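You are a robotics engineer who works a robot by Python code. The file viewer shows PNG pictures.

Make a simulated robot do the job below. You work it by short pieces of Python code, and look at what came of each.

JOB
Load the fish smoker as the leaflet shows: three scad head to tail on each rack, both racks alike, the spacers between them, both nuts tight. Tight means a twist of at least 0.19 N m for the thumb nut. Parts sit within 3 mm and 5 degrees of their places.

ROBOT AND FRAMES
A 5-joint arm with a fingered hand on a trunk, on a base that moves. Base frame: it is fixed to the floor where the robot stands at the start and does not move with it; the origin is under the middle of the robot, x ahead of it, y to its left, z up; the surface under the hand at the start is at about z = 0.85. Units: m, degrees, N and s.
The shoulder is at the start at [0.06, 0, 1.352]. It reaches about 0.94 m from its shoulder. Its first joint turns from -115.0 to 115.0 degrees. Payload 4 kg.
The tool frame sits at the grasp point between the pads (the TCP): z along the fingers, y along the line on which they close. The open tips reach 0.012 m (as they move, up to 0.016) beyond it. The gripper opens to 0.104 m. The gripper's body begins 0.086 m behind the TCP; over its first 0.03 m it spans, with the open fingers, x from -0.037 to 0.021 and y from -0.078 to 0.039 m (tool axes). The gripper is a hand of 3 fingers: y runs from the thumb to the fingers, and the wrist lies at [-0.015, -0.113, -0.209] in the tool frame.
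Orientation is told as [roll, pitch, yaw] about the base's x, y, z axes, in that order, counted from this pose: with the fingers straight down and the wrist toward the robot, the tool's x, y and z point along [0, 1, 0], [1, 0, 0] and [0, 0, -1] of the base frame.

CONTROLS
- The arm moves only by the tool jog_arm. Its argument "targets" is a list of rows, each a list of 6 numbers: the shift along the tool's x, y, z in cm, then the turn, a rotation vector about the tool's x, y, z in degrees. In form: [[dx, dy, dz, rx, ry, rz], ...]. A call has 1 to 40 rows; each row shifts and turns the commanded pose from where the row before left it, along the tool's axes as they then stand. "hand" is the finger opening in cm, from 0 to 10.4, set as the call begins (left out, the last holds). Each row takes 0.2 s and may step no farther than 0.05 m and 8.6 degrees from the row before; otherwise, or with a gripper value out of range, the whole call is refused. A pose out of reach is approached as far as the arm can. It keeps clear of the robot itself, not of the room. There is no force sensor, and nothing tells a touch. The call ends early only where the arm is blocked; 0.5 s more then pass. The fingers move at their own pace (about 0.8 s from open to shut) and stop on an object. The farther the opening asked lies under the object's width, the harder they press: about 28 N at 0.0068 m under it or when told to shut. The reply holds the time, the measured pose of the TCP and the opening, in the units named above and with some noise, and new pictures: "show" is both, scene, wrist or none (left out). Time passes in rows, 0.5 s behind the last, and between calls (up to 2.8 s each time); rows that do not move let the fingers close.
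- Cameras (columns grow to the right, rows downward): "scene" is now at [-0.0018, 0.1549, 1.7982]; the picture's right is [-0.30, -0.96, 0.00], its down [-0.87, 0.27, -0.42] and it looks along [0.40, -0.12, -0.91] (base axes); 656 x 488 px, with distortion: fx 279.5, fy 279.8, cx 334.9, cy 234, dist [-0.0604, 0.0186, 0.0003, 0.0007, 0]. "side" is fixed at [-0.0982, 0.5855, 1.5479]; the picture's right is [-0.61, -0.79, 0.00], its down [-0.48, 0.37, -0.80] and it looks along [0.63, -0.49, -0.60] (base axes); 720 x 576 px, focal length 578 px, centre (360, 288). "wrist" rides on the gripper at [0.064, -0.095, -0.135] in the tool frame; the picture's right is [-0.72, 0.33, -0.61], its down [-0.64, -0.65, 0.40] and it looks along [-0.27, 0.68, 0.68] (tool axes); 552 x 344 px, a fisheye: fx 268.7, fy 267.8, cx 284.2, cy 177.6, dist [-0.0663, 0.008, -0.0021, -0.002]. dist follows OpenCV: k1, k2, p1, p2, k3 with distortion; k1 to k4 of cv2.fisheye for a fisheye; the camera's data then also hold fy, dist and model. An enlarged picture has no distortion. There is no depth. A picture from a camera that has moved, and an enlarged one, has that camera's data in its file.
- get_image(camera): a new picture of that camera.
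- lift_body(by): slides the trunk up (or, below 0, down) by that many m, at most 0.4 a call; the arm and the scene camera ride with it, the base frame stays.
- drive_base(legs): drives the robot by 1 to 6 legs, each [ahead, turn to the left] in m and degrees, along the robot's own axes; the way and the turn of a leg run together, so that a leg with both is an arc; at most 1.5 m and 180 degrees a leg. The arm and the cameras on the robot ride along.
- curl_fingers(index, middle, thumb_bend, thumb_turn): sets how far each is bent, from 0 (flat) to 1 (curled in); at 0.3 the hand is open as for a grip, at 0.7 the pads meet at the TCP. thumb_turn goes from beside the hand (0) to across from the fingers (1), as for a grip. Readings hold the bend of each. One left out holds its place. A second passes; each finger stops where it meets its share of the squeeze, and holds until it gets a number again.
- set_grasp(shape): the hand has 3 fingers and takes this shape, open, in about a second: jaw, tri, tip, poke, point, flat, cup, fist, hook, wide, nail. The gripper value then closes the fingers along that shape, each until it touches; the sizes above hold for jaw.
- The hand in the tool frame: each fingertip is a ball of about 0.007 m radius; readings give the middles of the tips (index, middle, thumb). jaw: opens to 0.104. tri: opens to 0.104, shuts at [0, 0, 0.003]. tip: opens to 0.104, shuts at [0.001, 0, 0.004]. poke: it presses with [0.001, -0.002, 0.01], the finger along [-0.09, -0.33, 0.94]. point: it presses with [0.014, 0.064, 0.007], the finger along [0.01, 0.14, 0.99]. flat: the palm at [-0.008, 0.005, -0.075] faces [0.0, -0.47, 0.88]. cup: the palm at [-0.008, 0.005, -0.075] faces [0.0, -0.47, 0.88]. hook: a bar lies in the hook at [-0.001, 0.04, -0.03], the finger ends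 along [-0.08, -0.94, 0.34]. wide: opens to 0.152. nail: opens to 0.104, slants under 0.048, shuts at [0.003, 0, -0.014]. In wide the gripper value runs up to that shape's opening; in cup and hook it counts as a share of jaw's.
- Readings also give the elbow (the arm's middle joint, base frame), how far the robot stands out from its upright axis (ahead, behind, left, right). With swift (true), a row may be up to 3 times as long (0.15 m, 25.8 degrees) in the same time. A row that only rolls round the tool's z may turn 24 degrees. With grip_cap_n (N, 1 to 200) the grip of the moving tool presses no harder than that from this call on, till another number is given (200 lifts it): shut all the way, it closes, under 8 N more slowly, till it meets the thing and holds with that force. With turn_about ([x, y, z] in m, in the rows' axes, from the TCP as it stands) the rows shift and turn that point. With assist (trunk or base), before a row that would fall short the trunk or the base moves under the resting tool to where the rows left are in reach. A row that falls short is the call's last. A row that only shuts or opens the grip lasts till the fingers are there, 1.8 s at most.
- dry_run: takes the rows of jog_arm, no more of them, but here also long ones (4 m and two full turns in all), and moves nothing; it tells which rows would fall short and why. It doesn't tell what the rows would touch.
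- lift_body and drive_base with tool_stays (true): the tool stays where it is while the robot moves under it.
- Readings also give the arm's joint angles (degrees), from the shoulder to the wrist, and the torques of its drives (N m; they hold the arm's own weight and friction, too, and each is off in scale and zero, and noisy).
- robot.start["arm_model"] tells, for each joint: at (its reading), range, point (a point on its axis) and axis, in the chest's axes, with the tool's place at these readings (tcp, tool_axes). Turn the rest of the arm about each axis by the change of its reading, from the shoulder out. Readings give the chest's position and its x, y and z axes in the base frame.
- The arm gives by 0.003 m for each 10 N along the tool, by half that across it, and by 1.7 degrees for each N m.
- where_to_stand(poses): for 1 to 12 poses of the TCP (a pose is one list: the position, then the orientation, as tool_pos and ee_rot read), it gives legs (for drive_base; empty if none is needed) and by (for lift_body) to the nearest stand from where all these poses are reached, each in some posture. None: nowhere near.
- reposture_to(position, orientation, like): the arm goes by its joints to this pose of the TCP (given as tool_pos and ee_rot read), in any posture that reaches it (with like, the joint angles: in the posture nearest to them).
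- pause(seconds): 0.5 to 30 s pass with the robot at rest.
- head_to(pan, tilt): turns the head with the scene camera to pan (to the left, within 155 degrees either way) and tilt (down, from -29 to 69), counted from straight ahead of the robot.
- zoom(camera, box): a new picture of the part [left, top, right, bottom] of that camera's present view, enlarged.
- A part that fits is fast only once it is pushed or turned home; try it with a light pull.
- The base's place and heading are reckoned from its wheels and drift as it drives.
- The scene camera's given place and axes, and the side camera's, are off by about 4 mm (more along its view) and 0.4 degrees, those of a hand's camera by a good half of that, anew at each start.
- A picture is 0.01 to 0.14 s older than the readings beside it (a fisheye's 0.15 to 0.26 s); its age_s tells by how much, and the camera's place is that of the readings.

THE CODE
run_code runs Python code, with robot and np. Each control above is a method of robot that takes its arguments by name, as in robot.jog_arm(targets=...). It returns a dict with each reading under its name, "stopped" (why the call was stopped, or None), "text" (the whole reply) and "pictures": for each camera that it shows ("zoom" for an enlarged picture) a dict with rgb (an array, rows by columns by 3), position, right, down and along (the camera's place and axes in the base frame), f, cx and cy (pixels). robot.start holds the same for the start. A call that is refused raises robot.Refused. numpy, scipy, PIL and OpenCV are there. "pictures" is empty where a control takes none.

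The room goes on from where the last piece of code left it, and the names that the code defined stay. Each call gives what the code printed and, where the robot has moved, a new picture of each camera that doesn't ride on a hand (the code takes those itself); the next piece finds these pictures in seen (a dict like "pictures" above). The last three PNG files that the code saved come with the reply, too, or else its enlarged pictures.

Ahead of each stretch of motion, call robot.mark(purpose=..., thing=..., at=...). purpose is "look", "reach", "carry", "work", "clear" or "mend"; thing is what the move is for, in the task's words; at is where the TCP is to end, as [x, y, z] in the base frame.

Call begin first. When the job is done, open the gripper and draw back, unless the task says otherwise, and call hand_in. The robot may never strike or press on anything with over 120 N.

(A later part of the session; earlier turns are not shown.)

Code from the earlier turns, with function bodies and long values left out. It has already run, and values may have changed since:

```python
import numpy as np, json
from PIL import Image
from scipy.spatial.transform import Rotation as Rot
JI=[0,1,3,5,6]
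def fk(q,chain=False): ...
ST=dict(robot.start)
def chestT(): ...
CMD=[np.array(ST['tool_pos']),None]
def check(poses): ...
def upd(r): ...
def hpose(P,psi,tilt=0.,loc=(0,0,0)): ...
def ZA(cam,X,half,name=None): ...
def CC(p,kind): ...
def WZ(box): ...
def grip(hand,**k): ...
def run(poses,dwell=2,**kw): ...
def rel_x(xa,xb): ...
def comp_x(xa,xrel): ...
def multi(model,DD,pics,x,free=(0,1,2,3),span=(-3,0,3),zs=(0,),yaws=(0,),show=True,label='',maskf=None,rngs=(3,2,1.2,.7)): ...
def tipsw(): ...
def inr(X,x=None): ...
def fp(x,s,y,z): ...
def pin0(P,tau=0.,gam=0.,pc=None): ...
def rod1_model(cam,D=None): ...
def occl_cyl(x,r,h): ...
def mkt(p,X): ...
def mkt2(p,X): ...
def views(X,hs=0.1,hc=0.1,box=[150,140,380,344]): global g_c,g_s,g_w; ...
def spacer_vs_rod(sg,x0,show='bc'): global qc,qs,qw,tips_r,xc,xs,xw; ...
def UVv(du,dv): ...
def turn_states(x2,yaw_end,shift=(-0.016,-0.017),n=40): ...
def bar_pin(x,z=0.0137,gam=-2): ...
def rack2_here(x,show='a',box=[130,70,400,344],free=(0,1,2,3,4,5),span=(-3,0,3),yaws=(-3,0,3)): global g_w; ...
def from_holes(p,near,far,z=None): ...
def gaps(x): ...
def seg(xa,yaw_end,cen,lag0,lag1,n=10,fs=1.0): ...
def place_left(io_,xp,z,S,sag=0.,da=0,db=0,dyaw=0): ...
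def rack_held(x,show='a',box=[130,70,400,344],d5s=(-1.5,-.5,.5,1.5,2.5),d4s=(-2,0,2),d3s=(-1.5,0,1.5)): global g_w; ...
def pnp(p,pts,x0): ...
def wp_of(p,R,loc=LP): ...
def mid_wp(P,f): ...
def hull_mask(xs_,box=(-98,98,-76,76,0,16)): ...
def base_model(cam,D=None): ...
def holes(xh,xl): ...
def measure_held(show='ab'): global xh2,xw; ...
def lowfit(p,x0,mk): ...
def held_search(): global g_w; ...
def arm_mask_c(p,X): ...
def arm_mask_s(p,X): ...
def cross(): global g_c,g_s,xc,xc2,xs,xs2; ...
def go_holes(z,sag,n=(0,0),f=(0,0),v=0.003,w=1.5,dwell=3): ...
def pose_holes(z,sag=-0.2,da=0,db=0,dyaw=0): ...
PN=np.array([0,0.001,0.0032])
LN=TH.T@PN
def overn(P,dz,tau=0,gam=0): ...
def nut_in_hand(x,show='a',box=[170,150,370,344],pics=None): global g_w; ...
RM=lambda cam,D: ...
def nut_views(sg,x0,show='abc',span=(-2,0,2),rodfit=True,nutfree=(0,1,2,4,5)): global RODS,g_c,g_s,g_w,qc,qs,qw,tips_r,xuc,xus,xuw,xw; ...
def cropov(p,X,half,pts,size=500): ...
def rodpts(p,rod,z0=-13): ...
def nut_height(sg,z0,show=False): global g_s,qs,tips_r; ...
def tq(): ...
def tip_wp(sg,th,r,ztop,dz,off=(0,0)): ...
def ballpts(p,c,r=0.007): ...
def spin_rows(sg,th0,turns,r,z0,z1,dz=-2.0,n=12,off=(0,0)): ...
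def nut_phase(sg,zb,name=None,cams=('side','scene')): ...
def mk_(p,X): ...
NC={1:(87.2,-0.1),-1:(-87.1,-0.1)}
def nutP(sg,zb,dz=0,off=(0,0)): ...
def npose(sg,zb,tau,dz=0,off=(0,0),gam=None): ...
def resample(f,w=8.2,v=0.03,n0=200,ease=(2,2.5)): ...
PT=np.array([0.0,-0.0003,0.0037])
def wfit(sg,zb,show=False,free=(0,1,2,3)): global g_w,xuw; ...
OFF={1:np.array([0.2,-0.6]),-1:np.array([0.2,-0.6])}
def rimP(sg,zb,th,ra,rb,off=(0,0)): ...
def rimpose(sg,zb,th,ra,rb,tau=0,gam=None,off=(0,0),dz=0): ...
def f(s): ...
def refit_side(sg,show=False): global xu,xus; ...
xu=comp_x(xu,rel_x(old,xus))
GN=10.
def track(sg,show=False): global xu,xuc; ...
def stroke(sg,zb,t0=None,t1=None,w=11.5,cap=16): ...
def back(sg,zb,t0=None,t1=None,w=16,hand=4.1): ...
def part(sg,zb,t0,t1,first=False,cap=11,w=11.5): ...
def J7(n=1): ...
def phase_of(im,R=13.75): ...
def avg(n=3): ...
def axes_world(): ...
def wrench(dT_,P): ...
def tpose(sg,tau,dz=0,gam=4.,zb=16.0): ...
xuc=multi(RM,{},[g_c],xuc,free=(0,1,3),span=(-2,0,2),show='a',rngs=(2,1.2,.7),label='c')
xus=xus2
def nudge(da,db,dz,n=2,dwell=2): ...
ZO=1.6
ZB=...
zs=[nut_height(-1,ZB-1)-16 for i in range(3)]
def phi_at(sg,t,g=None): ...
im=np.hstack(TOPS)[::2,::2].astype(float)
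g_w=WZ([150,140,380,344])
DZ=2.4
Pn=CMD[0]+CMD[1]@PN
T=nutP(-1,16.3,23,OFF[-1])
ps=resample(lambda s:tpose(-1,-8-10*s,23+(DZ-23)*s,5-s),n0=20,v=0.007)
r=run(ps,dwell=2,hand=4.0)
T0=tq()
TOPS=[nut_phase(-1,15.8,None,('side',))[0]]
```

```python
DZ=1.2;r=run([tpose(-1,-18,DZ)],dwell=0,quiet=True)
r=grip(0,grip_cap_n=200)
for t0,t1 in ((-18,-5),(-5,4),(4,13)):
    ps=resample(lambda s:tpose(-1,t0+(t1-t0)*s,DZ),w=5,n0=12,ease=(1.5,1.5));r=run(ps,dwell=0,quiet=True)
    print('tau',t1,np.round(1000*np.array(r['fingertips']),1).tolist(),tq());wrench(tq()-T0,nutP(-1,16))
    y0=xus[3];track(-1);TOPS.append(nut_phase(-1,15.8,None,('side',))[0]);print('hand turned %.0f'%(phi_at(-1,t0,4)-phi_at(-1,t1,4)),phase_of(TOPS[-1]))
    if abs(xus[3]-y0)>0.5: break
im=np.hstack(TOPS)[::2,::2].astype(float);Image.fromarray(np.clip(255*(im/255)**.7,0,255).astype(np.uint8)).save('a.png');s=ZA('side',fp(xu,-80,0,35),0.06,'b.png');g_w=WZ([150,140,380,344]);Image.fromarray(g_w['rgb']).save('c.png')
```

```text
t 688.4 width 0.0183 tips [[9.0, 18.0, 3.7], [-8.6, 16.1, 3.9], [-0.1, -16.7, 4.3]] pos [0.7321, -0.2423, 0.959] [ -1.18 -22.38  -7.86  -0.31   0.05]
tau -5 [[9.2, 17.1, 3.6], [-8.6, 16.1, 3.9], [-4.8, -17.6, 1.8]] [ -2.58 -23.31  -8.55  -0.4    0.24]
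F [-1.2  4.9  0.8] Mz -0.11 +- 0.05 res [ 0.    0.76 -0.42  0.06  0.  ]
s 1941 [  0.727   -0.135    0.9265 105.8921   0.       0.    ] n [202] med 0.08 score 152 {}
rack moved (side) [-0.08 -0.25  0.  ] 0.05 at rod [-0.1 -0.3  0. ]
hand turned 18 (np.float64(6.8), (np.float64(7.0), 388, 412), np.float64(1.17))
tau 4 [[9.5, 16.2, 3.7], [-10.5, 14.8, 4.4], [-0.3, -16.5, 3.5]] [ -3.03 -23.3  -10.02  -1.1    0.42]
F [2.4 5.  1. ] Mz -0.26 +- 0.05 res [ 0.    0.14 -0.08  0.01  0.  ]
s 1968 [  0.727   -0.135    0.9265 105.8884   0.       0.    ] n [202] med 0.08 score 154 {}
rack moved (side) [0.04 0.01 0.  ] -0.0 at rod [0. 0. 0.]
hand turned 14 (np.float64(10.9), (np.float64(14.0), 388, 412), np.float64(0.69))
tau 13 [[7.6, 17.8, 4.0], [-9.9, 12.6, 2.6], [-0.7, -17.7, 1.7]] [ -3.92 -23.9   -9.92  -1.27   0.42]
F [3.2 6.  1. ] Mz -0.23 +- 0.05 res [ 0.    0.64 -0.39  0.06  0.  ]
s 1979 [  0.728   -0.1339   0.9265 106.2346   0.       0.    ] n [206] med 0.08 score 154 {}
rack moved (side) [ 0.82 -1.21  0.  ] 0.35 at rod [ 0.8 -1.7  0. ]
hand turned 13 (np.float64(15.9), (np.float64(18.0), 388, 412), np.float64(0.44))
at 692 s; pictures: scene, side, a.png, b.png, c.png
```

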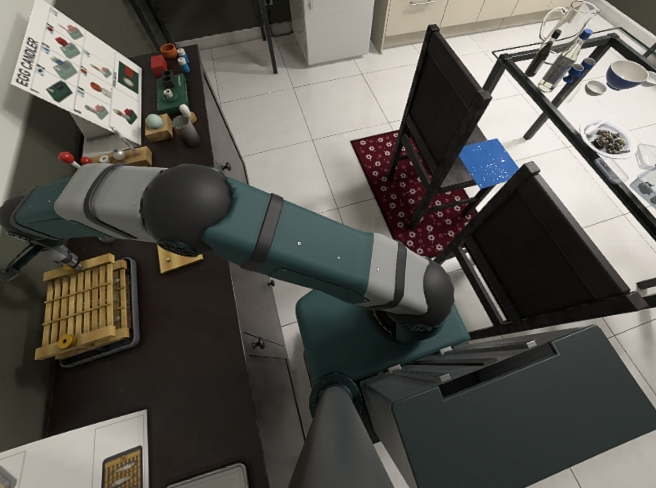

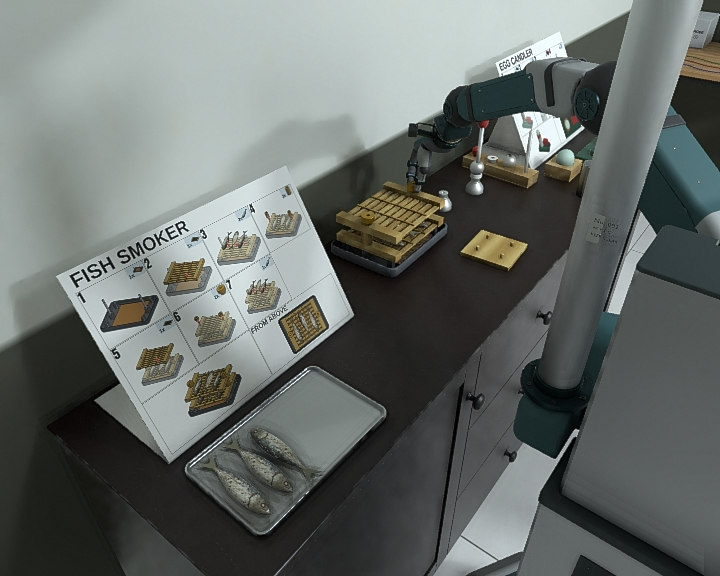

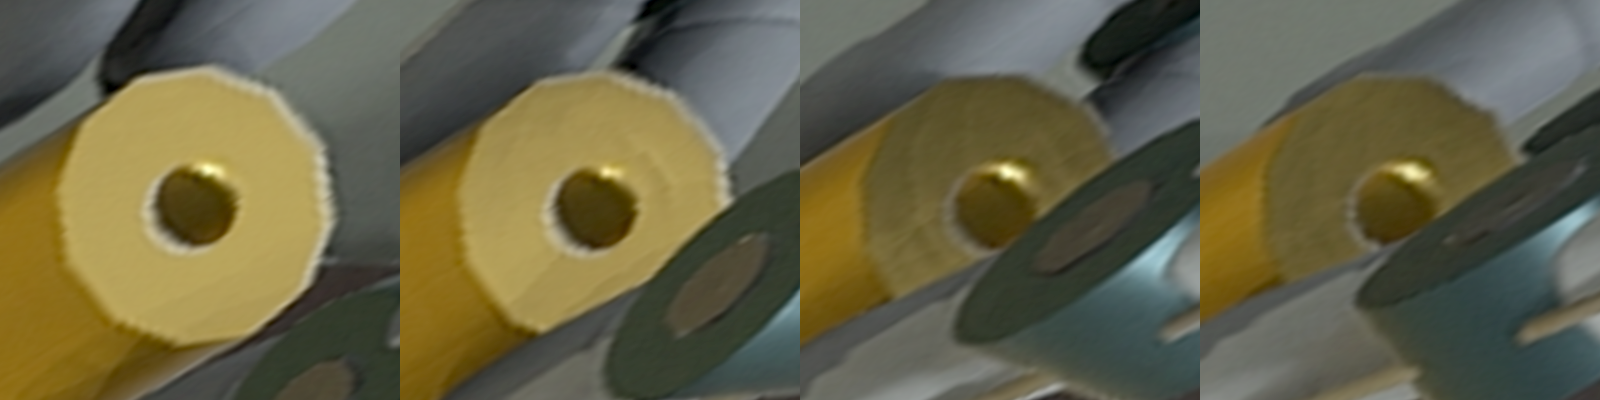

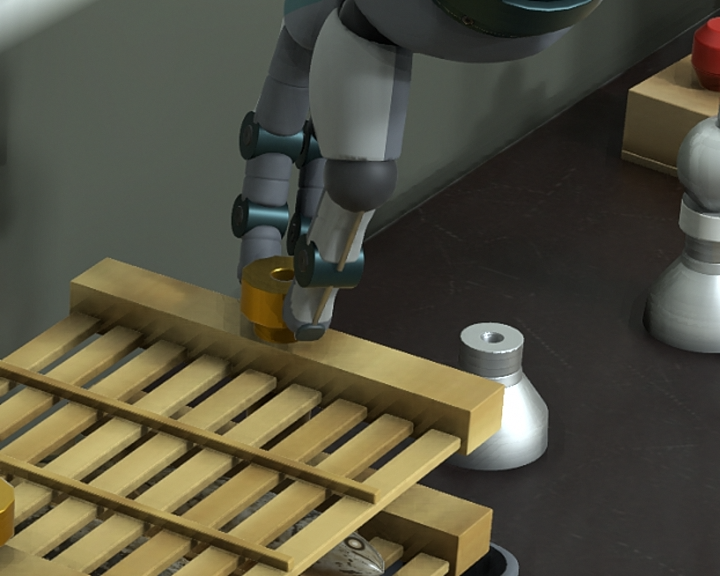

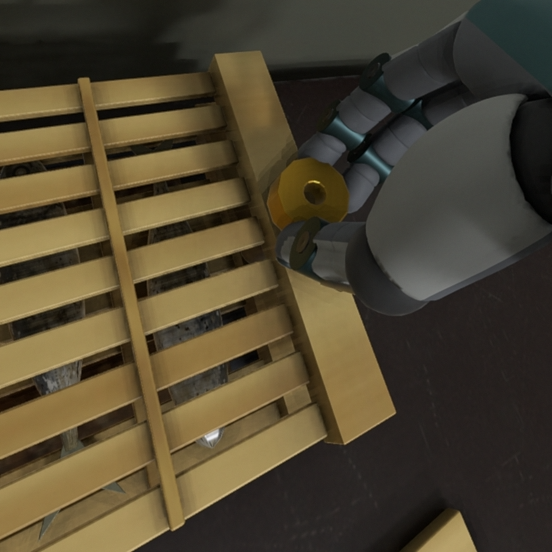

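```python
TL=avg(2);r=grip(4.0);TF=avg(2);wrench(TL-TF,nutP(-1,16));track(-1)
ps=resample(lambda s:tpose(-1,13-29*s,DZ),w=8.2,n0=12);r=run(ps,dwell=2,quiet=True);T0=tq()
wfit(-1,16);print(inr(tipsw(),xuw));TOPS=[nut_phase(-1,15.8,None,('side',))[0]];print(phase_of(TOPS[-1]));Image.fromarray(g_w['rgb']).save('c.png');s=ZA('side',fp(xu,-80,0,35),0.06,'b.png')
oo=nut_in_hand(np.r_[fp(xuw,*NC[-1],16),0,0,0],'a')
```

```text
torques [ -3.89 -23.7   -9.89  -1.2    0.39] J7 [np.float64(0.42), np.float64(0.36)]
t 694.2 width 0.0413 tips [[9.2, 26.6, 4.4], [-9.4, 26.8, 4.1], [-0.1, -29.7, 2.9]] pos [0.7319, -0.2422, 0.9596] [  0.74 -22.51  -8.83  -0.83  -0.09]
torques [  0.75 -22.43  -8.97  -0.82  -0.08] J7 [np.float64(-0.09), np.float64(-0.07)]
F [2.5 6.3 1.4] Mz -0.29 +- 0.05 res [-0.    0.07 -0.05  0.01 -0.  ]
s 1972 [  0.7278  -0.1336   0.9265 106.2492   0.       0.    ] n [205] med 0.07 score 155 {}
rack moved (side) [0.23 0.06 0.  ] 0.01 at rod [0.2 0.  0. ]
w 1056 [  0.7125  -0.1546   0.9269 105.3036   0.       0.    ] n [101] med 0.08 score 84 {}
tips [[-80.1, -25.8, 25.8], [-84.6, 30.6, 33.7]] mid-nut [ 4.8  3.2 -0.4]
[[-80.1 -25.8  25.8]
 [-97.9 -25.1  31.2]
 [-84.6  30.6  33.7]]
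(np.float64(15.1), (np.float64(16.0), 391, 412), np.float64(1.23))
nut 654 [ 0.7358 -0.2383  0.9433  0.     -0.1365  0.3029] n [52] med 0.09 score 44 {}
bottom in tool [ 4.1  2.5 17.5] top [-1.4  1.2 -1.9]
at 697 s; pictures: scene, side, c.png, b.png, a.png
```

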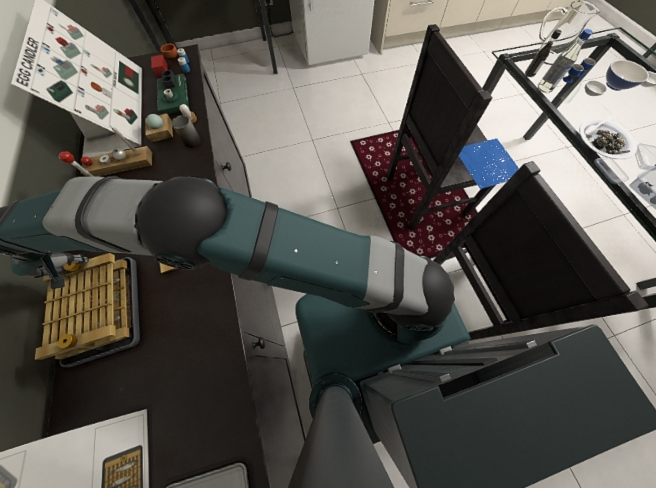

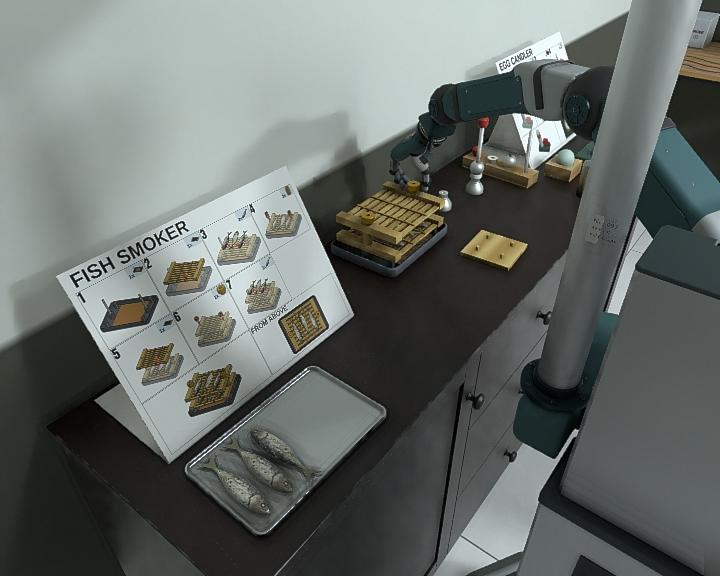

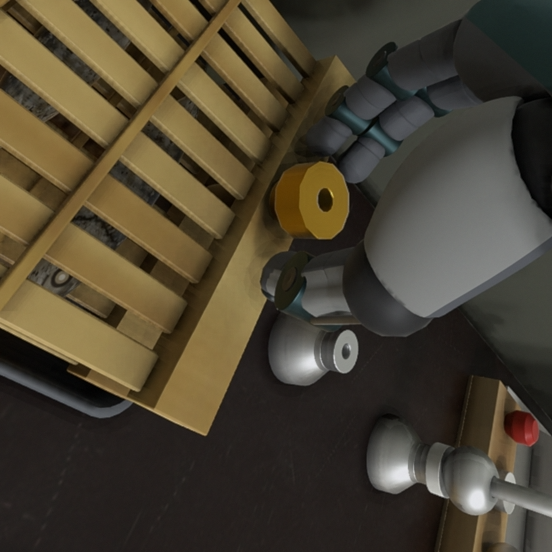

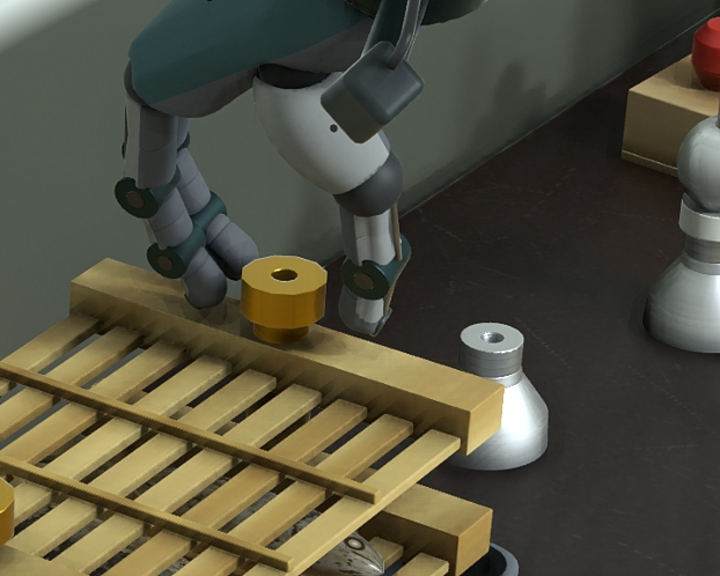

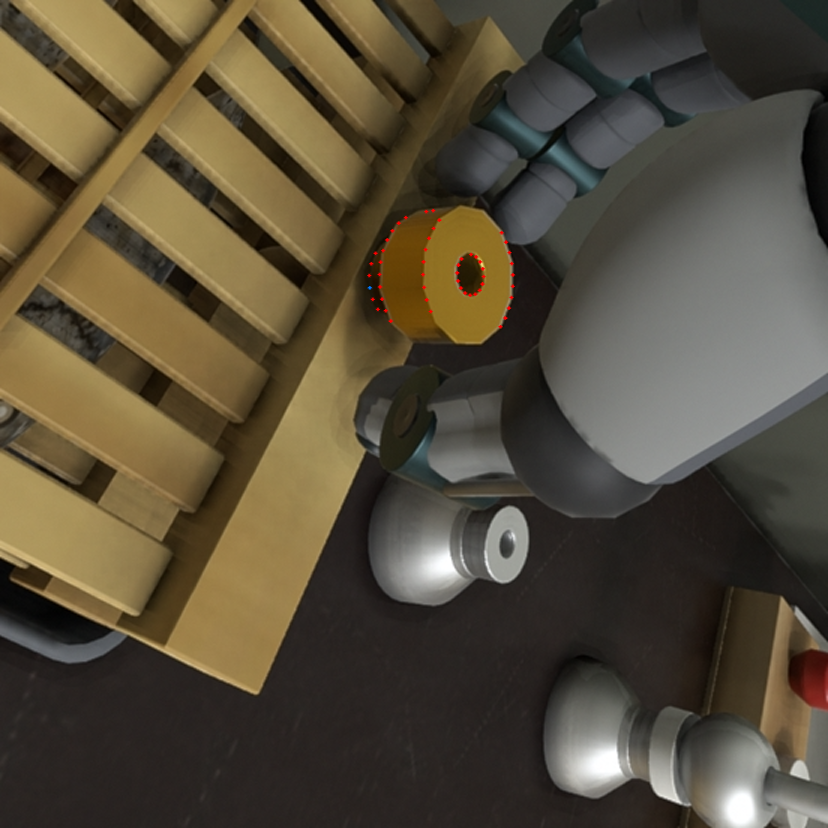

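```python
r=grip(0,grip_cap_n=200);O0=OFF[-1].copy()
def tp2(t):
    OFF[-1]=O0+np.array([-1.8,0.3])*(t+16)/27;return tpose(-1,t,DZ)
for t0,t1 in ((-16,-4),(-4,4),(4,11)):
    ps=resample(lambda s:tp2(t0+(t1-t0)*s),w=5,n0=12,ease=(1.5,1.5));r=run(ps,dwell=0,quiet=True)
    print('tau',t1,np.round(1000*np.array(r['fingertips']),1).tolist(),tq());x=wrench(tq()-T0,nutP(-1,16))
    X0=xu.copy();track(-1);TOPS.append(nut_phase(-1,15.8,None,('side',))[0]);print('hand turned %.0f'%(phi_at(-1,t0,4)-phi_at(-1,t1,4)),phase_of(TOPS[-1]))
    if abs(xu[3]-X0[3])>0.3 or np.linalg.norm(xu[:2]-X0[:2])>0.001: break
im=np.hstack(TOPS)[::2,::2].astype(float);Image.fromarray(np.clip(255*(im/255)**.7,0,255).astype(np.uint8)).save('a.png');s=ZA('side',fp(xu,-80,0,35),0.06,'b.png');g_w=WZ([150,140,380,344]);Image.fromarray(g_w['rgb']).save('c.png')
```

```text
t 698.7 width 0.019 tips [[9.3, 17.7, 4.0], [-10.7, 15.8, 3.8], [0.7, -16.5, 2.9]] pos [0.7324, -0.2396, 0.9607] [ -0.33 -22.7   -8.93  -0.54   0.03]
tau -4 [[8.8, 16.1, 2.2], [-4.7, 16.1, 4.1], [-3.8, -18.2, 3.1]] [ -1.13 -22.41  -7.97  -0.05   0.19]
F [-2.8  3.3  0.2] Mz -0.18 +- 0.05 res [-0.   -0.03  0.02 -0.   -0.  ]
s 1922 [  0.728   -0.1338   0.9265 106.2304   0.       0.    ] n [204] med 0.09 score 152 {}
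rack moved (side) [-0.19 -0.09  0.  ] -0.02 at rod [-0.2 -0.1  0. ]
hand turned 17 (np.float64(13.9), (np.float64(12.0), 391, 409), np.float64(1.14))
tau 4 [[9.4, 21.0, 4.8], [-10.4, 2.6, -1.4], [-0.2, -11.6, 2.4]] [ -1.54 -23.32  -9.25  -1.27   0.15]
F [ 2.9  2.6 -0.3] Mz -0.05 +- 0.05 res [ 0.    0.43 -0.24  0.03  0.  ]
s 1483 [  0.7252  -0.131    0.9265 107.5212   0.       0.    ] n [155] med 0.10 score 104 {}
rack moved (side) [3.41 1.84 0.  ] 1.29 at rod [ 3.5 -0.1  0. ]
hand turned 12 (np.float64(1.2), (np.float64(24.0), 403, 403), np.float64(0.15))
at 702 s; pictures: scene, side, a.png, b.png, c.png
```

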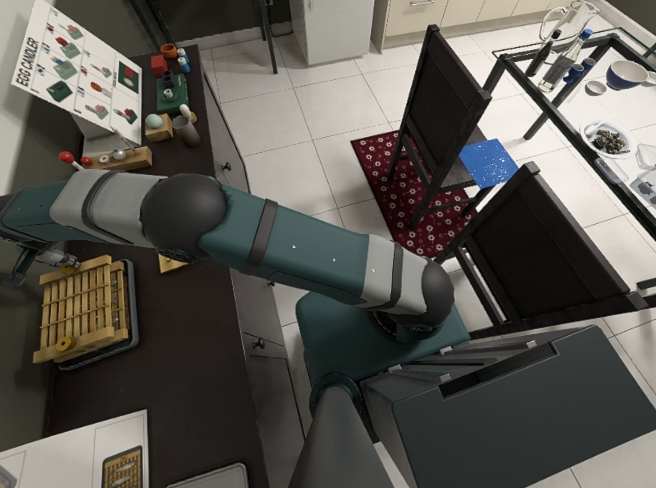

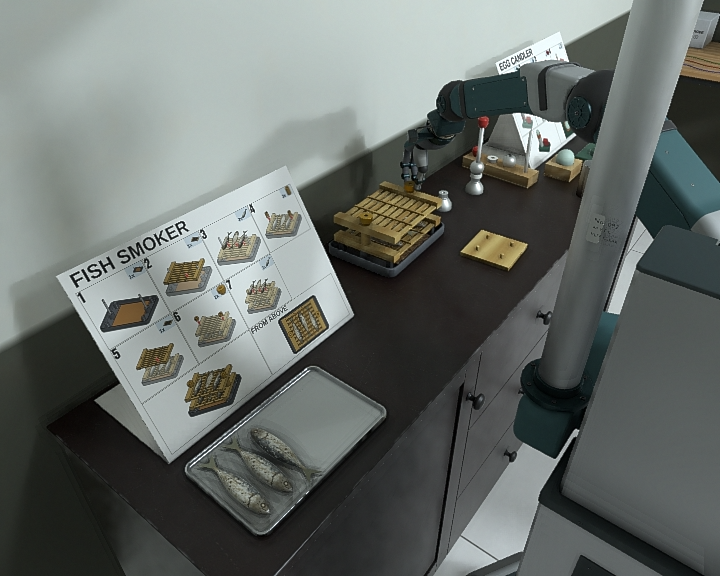

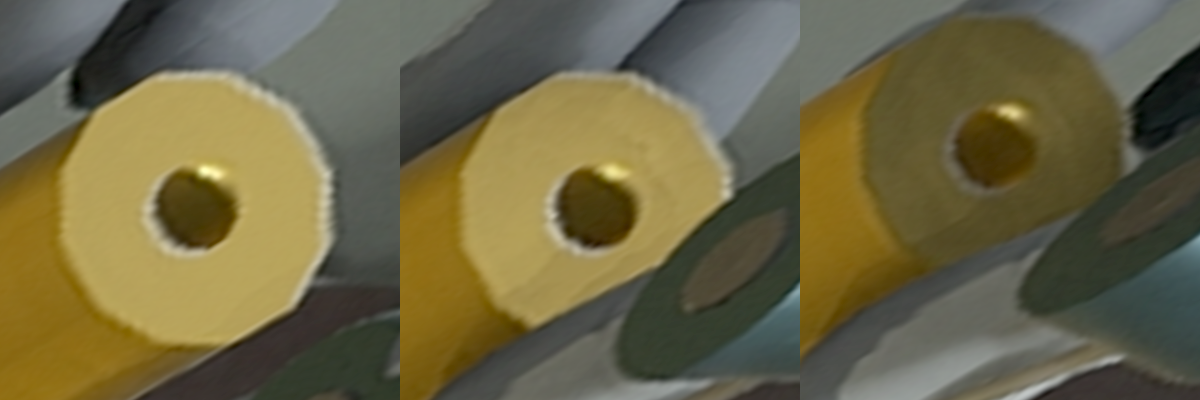

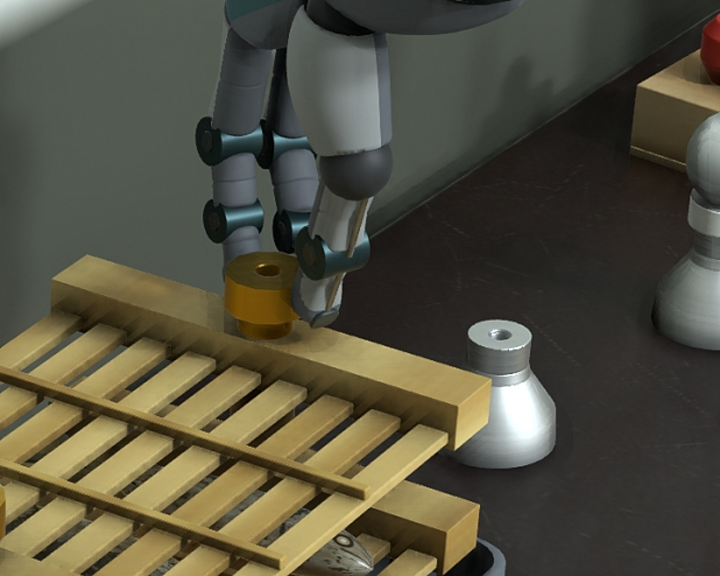

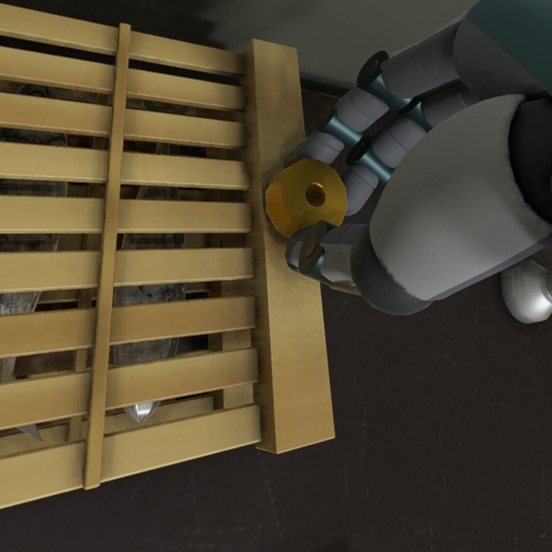

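```python
r=grip(4.4)
g=CC(ZA('side',fp(xu,-20,0,20)+[0.017,0.02,0],0.11),'side');old=xus.copy()
best=multi(RM,{},[g],xus+np.r_[0.003,0.002,0,-1,0,0],free=(0,1,3),span=(-4,-2,0,2,4),yaws=(-1,0,1),show='a',rngs=(3,2,1.2,.7),label='s');xus=best
d=rel_x(old,xus);xu=comp_x(xu,d);xuc=comp_x(xuc,d);print(xu,xus)
from scipy.optimize import least_squares
def ik(pose):
    c,Rc=chestT()
    def f(q):
        p,R=fk(q);return np.r_[(c+Rc@p-pose[0])*1000,Rot.from_matrix(Rc@R@pose[1].T).as_rotvec(degrees=True)*3]
    return least_squares(f,np.array(ST['joint angles'])[JI]).x
q=ik(npose(-1,17.2,28));print(q)
keep=list(ST['joint angles']);qq=np.zeros(7);qq[JI]=q;ST['joint angles']=list(qq)
wrench(np.array([-1.02,-23.96,-10.8,-1.94,0.25])-[0.66,-21.52,-9.09,-0.82,-0.085],nutP(-1,16));ST['joint angles']=keep
print(phase_of(nut_phase(-1,15.8,'b.png',('side',))[0]))
```

```text
t 702.8 width 0.0451 tips [[8.8, 30.4, 4.0], [-9.1, 30.9, 3.9], [0.5, -30.3, 3.8]] pos [0.7329, -0.241, 0.9589] [  0.84 -22.59  -8.95  -0.79  -0.06]
s 2083 [  0.7318  -0.1288   0.9265 107.7415   0.       0.    ] n [239] med 0.12 score 161 {}
[  0.7135  -0.1512   0.9265 107.1584   0.       0.    ] [  0.7318  -0.1288   0.9265 107.7415   0.       0.    ]
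[-63.1262  50.1433  68.3636  24.507   50.2558]
F [4.7 1.6 1.6] Mz -0.17 +- 0.05 res [-0.    0.64 -0.43  0.07 -0.  ]
(np.float64(16.4), (np.float64(16.0), 388, 412), np.float64(1.07))
at 703 s; pictures: scene, side, a.png, b.png
```

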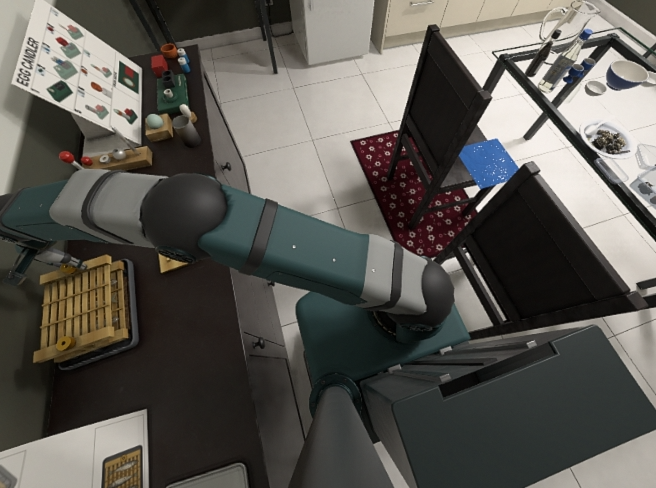

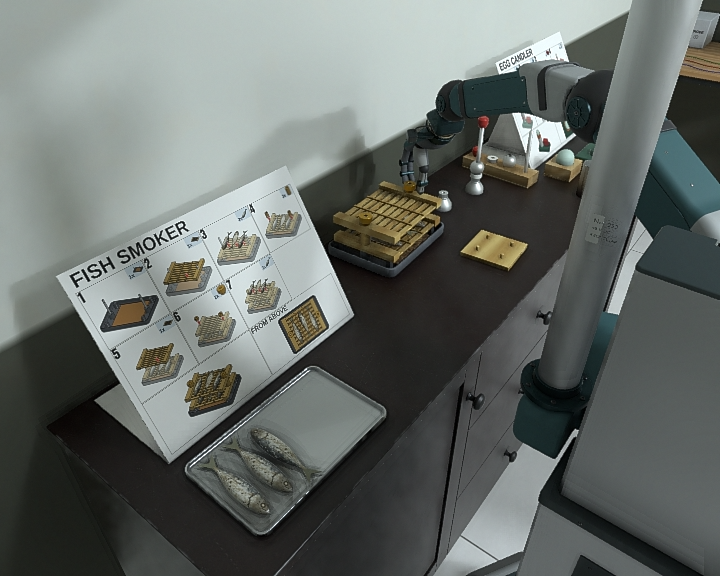

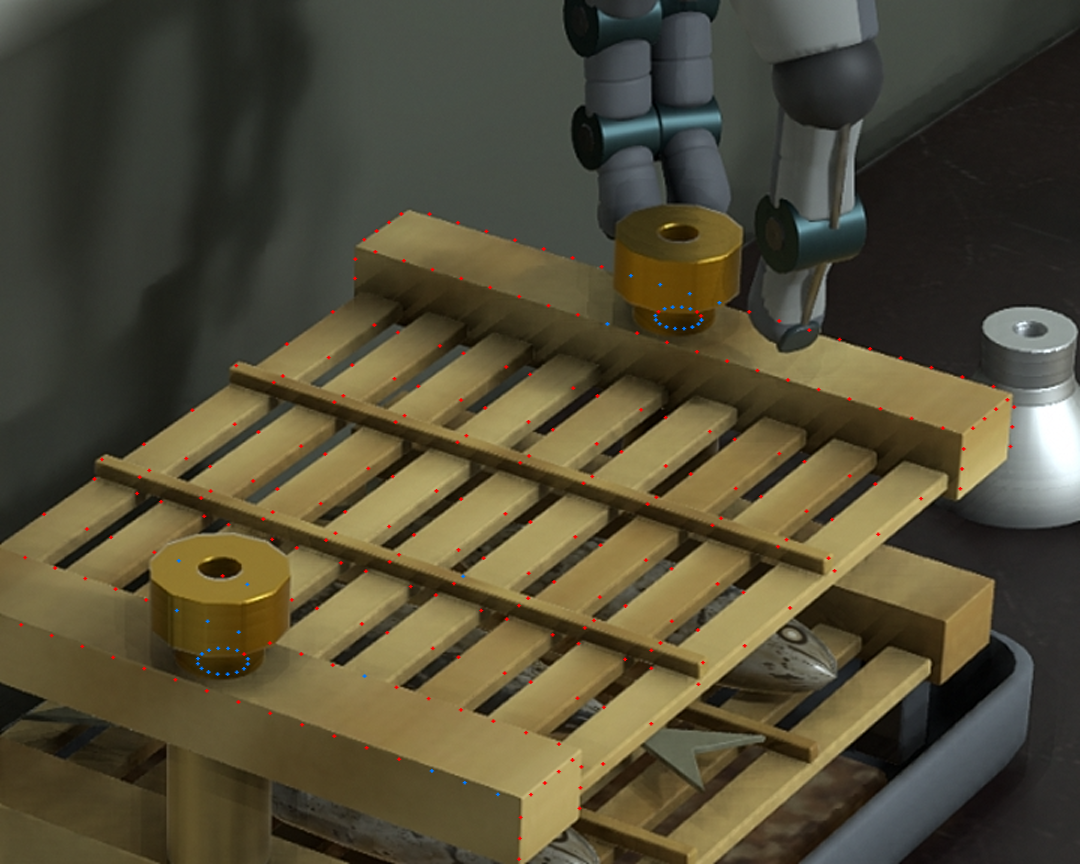

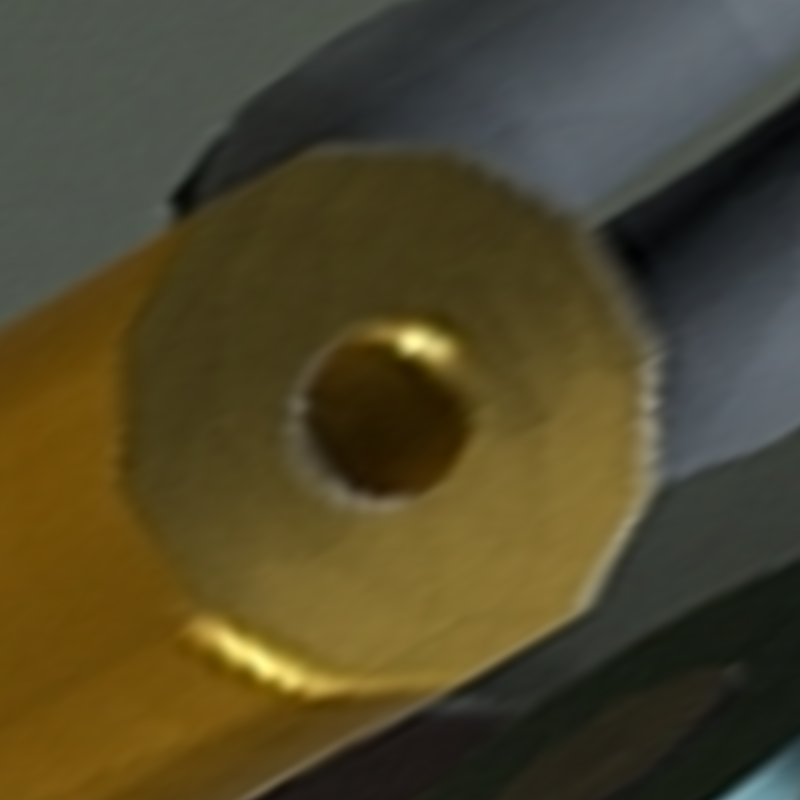

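```python
OFF[-1]=O0+np.array([1.9,-1.6]);DZ=1.8
Pn=CMD[0]+CMD[1]@PN;T=nutP(-1,16.3,DZ,OFF[-1])
ps=resample(lambda s:hpose(*pin0(Pn+(T-Pn)*min(1,1.5*s),4-19*s,4,pc=PN)[0],LN),n0=15,v=0.005,w=8.2);check(ps)
r=run(ps,dwell=2,quiet=True);T0=tq()
wfit(-1,16);print(inr(tipsw(),xuw));TOPS=[nut_phase(-1,15.8,None,('side',))[0]];print(phase_of(TOPS[-1]))
oo=nut_in_hand(np.r_[fp(xuw,*NC[-1],16),0,0,0],'a');print('head mid in tool',np.round(1000*(fp(oo,0,0,14.2)-CMD[0])@CMD[1],1))
```

```text
n 6 reach 0.646..0.654 roll [-4. 26.] az [-12. -10.]
w 1067 [  0.7158  -0.1497   0.9264 106.8843   0.       0.    ] n [102] med 0.09 score 82 {}
tips [[-80.7, -30.4, 27.7], [-81.4, 29.0, 33.9]] mid-nut [6.  0.1 0.6]
[[-80.7 -30.4  27.7]
 [-97.  -28.8  31.7]
 [-81.4  29.   33.9]]
(np.float64(15.0), (np.float64(16.0), 388, 412), np.float64(1.64))
nut 620 [ 0.7423 -0.2325  0.9423  0.      0.7109 -0.8375] n [52] med 0.11 score 44 {}
bottom in tool [ 2.4  1.6 19.7] top [-3.  -0.1  0.3]
head mid in tool [-1.4  0.4  6.1]
at 705 s; pictures: scene, side, a.png
```

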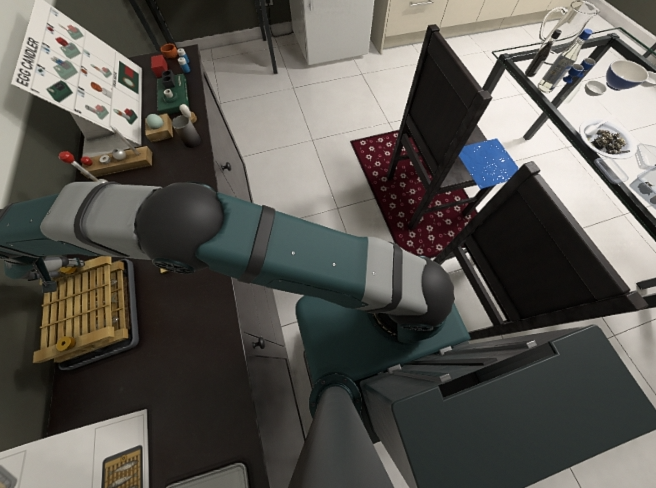

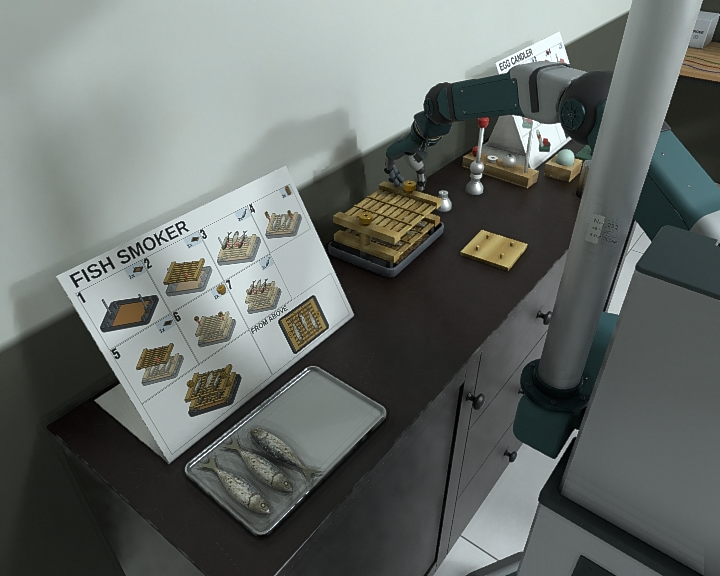

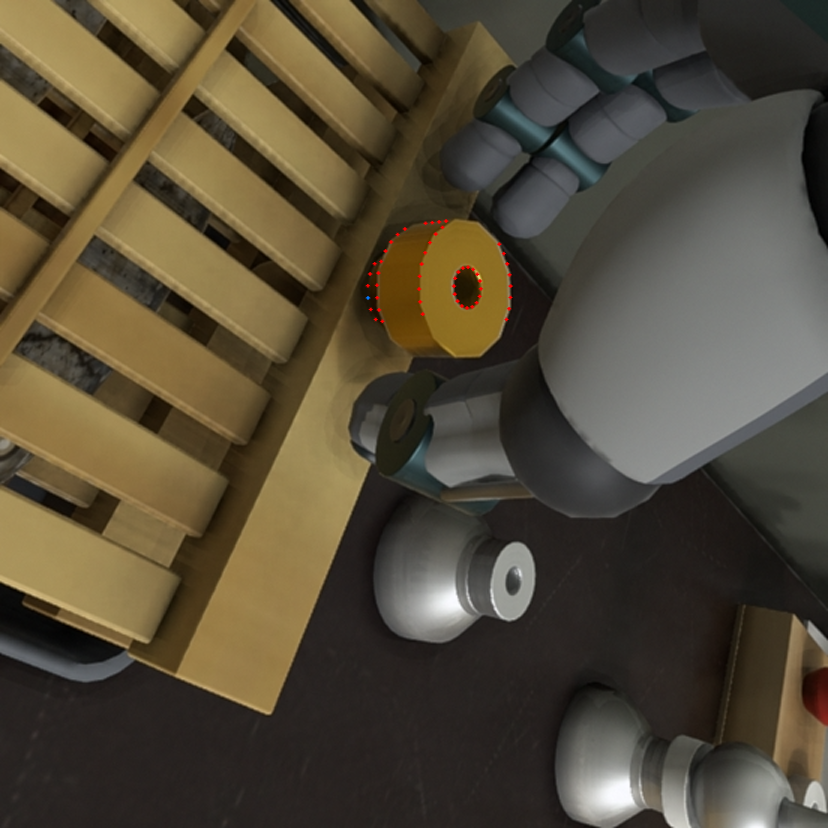

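```python
DZ=0.9;r=run([tpose(-1,-15,DZ)],dwell=0,quiet=True)
r=grip(0,grip_cap_n=200);wrench(tq()-T0,nutP(-1,16))
for t0,t1 in ((-15,-7),(-7,-2),(-2,3),(3,8),(8,13)):
    ps=resample(lambda s:tpose(-1,t0+(t1-t0)*s,DZ),w=5,n0=12,ease=(1.5,1.5));r=run(ps,dwell=0,quiet=True);t=1000*np.array(r['fingertips'])
    print('tau',t1,np.round(t,1).tolist(),tq());x=wrench(tq()-T0,nutP(-1,16))
    X0=xu.copy();track(-1);TOPS.append(nut_phase(-1,15.8,None,('side',))[0]);print('hand turned %.0f'%(phi_at(-1,t0,4)-phi_at(-1,t1,4)),phase_of(TOPS[-1]))
    if abs(xu[3]-X0[3])>0.3 or np.linalg.norm(xu[:2]-X0[:2])>0.001 or abs(t[0,1]-t[1,1])>3.5 or x[3]<-0.40: break
im=np.hstack(TOPS)[::2,::2].astype(float);Image.fromarray(np.clip(255*(im/255)**.7,0,255).astype(np.uint8)).save('a.png');s=ZA('side',fp(xu,-80,0,35),0.06,'b.png');g_w=WZ([150,140,380,344]);Image.fromarray(g_w['rgb']).save('c.png')
```

```text
t 706.9 width 0.018 tips [[7.7, 15.1, 3.1], [-9.2, 15.7, 3.4], [-1.0, -18.8, 2.6]] pos [0.74, -0.2301, 0.9607] [ -0.12 -23.51  -9.89  -0.95  -0.01]
F [0.9 0.8 1. ] Mz 0.05 +- 0.05 res [-0.    0.11 -0.06  0.01 -0.  ]
tau -7 [[8.2, 13.2, 3.0], [-9.2, 15.7, 3.4], [-0.5, -18.4, 2.4]] [  3.26 -23.45  -8.86  -0.74  -0.1 ]
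F [-0.6 -3.4  0.1] Mz -0.04 +- 0.05 res [-0.    0.82 -0.45  0.06 -0.  ]
s 1924 [  0.7319  -0.1287   0.9265 107.7352   0.       0.    ] n [206] med 0.08 score 149 {}
rack moved (side) [ 0.09 -0.06  0.  ] -0.01 at rod [0.1 0.  0. ]
hand turned 11 (np.float64(14.7), (np.float64(13.0), 391, 412), np.float64(1.05))
tau -2 [[8.2, 13.2, 3.0], [-10.0, 17.4, 4.0], [-1.8, -18.1, 2.8]] [  5.23 -23.67  -8.84  -0.7   -0.04]
F [-1.4 -5.7  0.4] Mz -0.22 +- 0.05 res [-0.    0.89 -0.49  0.06 -0.  ]
s 1936 [  0.7319  -0.1286   0.9265 107.7285   0.       0.    ] n [204] med 0.07 score 151 {}
rack moved (side) [0.01 0.   0.  ] -0.01 at rod [0. 0. 0.]
hand turned 8 (np.float64(12.8), (np.float64(9.0), 388, 406), np.float64(0.63))
at 709 s; pictures: scene, side, a.png, b.png, c.png
```

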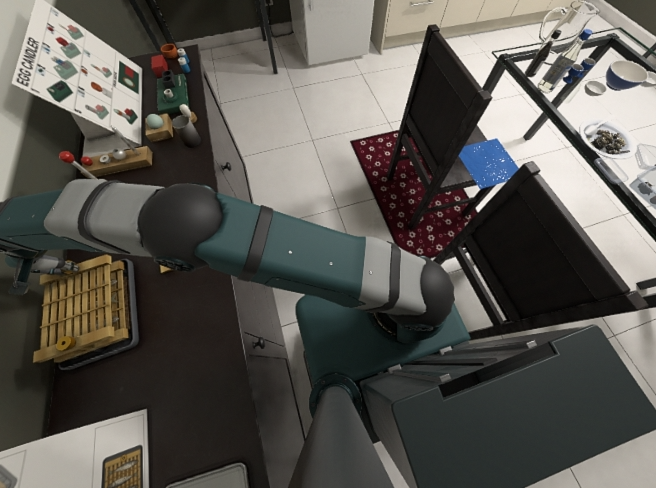

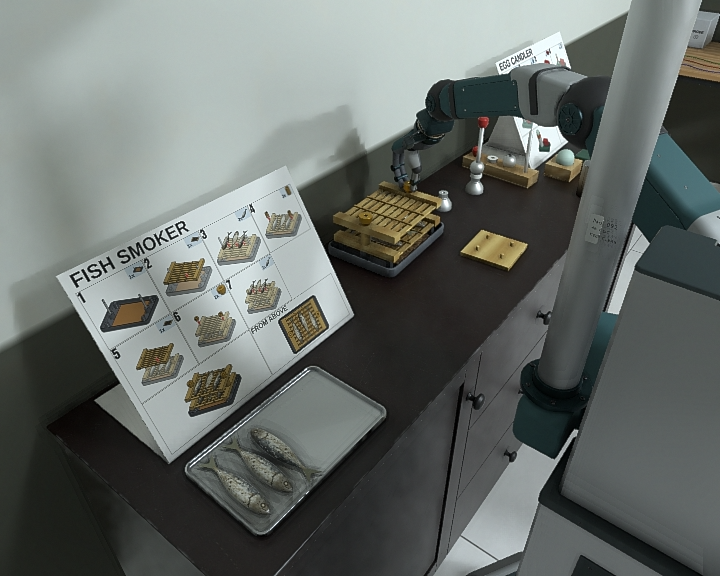

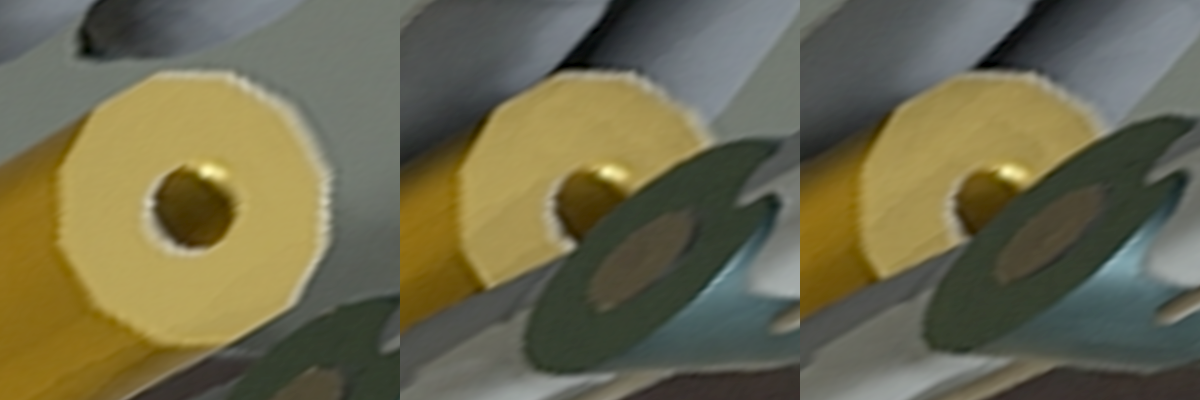

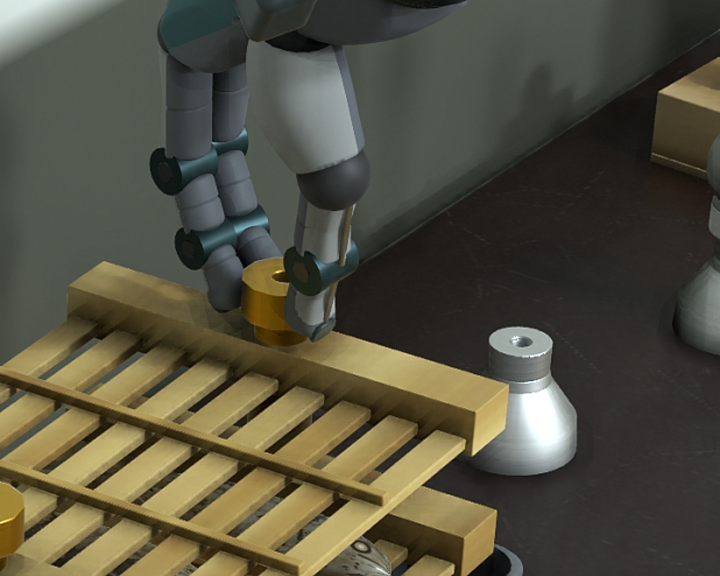

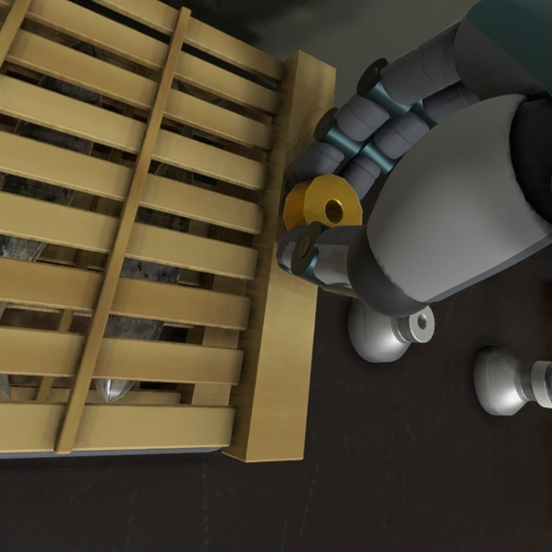

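```python
for t0,t1 in ((-2,3),(3,8),(8,13)):
    Oa=OFF[-1].copy();dO=np.array([-0.6,0.3]) if x[1]<-2 else np.zeros(2)
    def f(s):
        OFF[-1]=Oa+dO*s;return tpose(-1,t0+(t1-t0)*s,DZ)
    ps=resample(f,w=5,n0=12,ease=(1.5,1.5));OFF[-1]=Oa+dO;r=run(ps,dwell=0,quiet=True);t=1000*np.array(r['fingertips'])
    print('tau',t1,np.round(t,1).tolist(),tq());x=wrench(tq()-T0,nutP(-1,16))
    X0=xu.copy();track(-1);TOPS.append(nut_phase(-1,15.8,None,('side',))[0]);print('hand turned %.0f'%(phi_at(-1,t0,4)-phi_at(-1,t1,4)),phase_of(TOPS[-1]))
    if abs(xu[3]-X0[3])>0.4 or np.linalg.norm(xu[:2]-X0[:2])>0.0015 or abs(t[0,1]-t[1,1])>6.5 or x[3]<-0.42: break
im=np.hstack(TOPS[-4:])[::2,::2].astype(float);Image.fromarray(np.clip(255*(im/255)**.7,0,255).astype(np.uint8)).save('a.png');s=ZA('side',fp(xu,-80,0,35),0.06,'b.png');g_w=WZ([150,140,380,344]);Image.fromarray(g_w['rgb']).save('c.png')
```

```text
tau 3 [[7.6, 11.9, 3.3], [-7.0, 17.8, 4.0], [-4.1, -18.2, 1.5]] [  5.9  -23.    -8.88  -0.56  -0.04]
F [-2.1 -6.4  0.2] Mz -0.24 +- 0.05 res [-0.    0.43 -0.24  0.03 -0.  ]
s 1946 [  0.7318  -0.1292   0.9265 107.5937   0.       0.    ] n [206] med 0.09 score 151 {}
rack moved (side) [-0.48  0.2   0.  ] -0.13 at rod [-0.5  0.4  0. ]
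hand turned 8 (np.float64(17.6), (np.float64(16.0), 388, 409), np.float64(0.55))
tau 8 [[7.3, 10.5, 2.1], [-10.3, 2.8, -1.5], [8.2, 3.2, -5.4]] [  0.46 -22.94  -8.7    0.    -0.07]
F [-3.6  0.9  1.3] Mz 0.02 +- 0.05 res [-0.   -0.04  0.02 -0.   -0.  ]
s 714 [  0.7327  -0.1278   0.9265 106.6565   0.       0.    ] n [111] med 0.18 score 60 {}
rack moved (side) [ 0.99 -1.27  0.  ] -0.94 at rod [1.  0.2 0. ]
hand turned 8 (np.float64(19.9), (np.float64(21.0), 418, 388), np.float64(0.34))
at 712 s; pictures: scene, side, a.png, b.png, c.png
```

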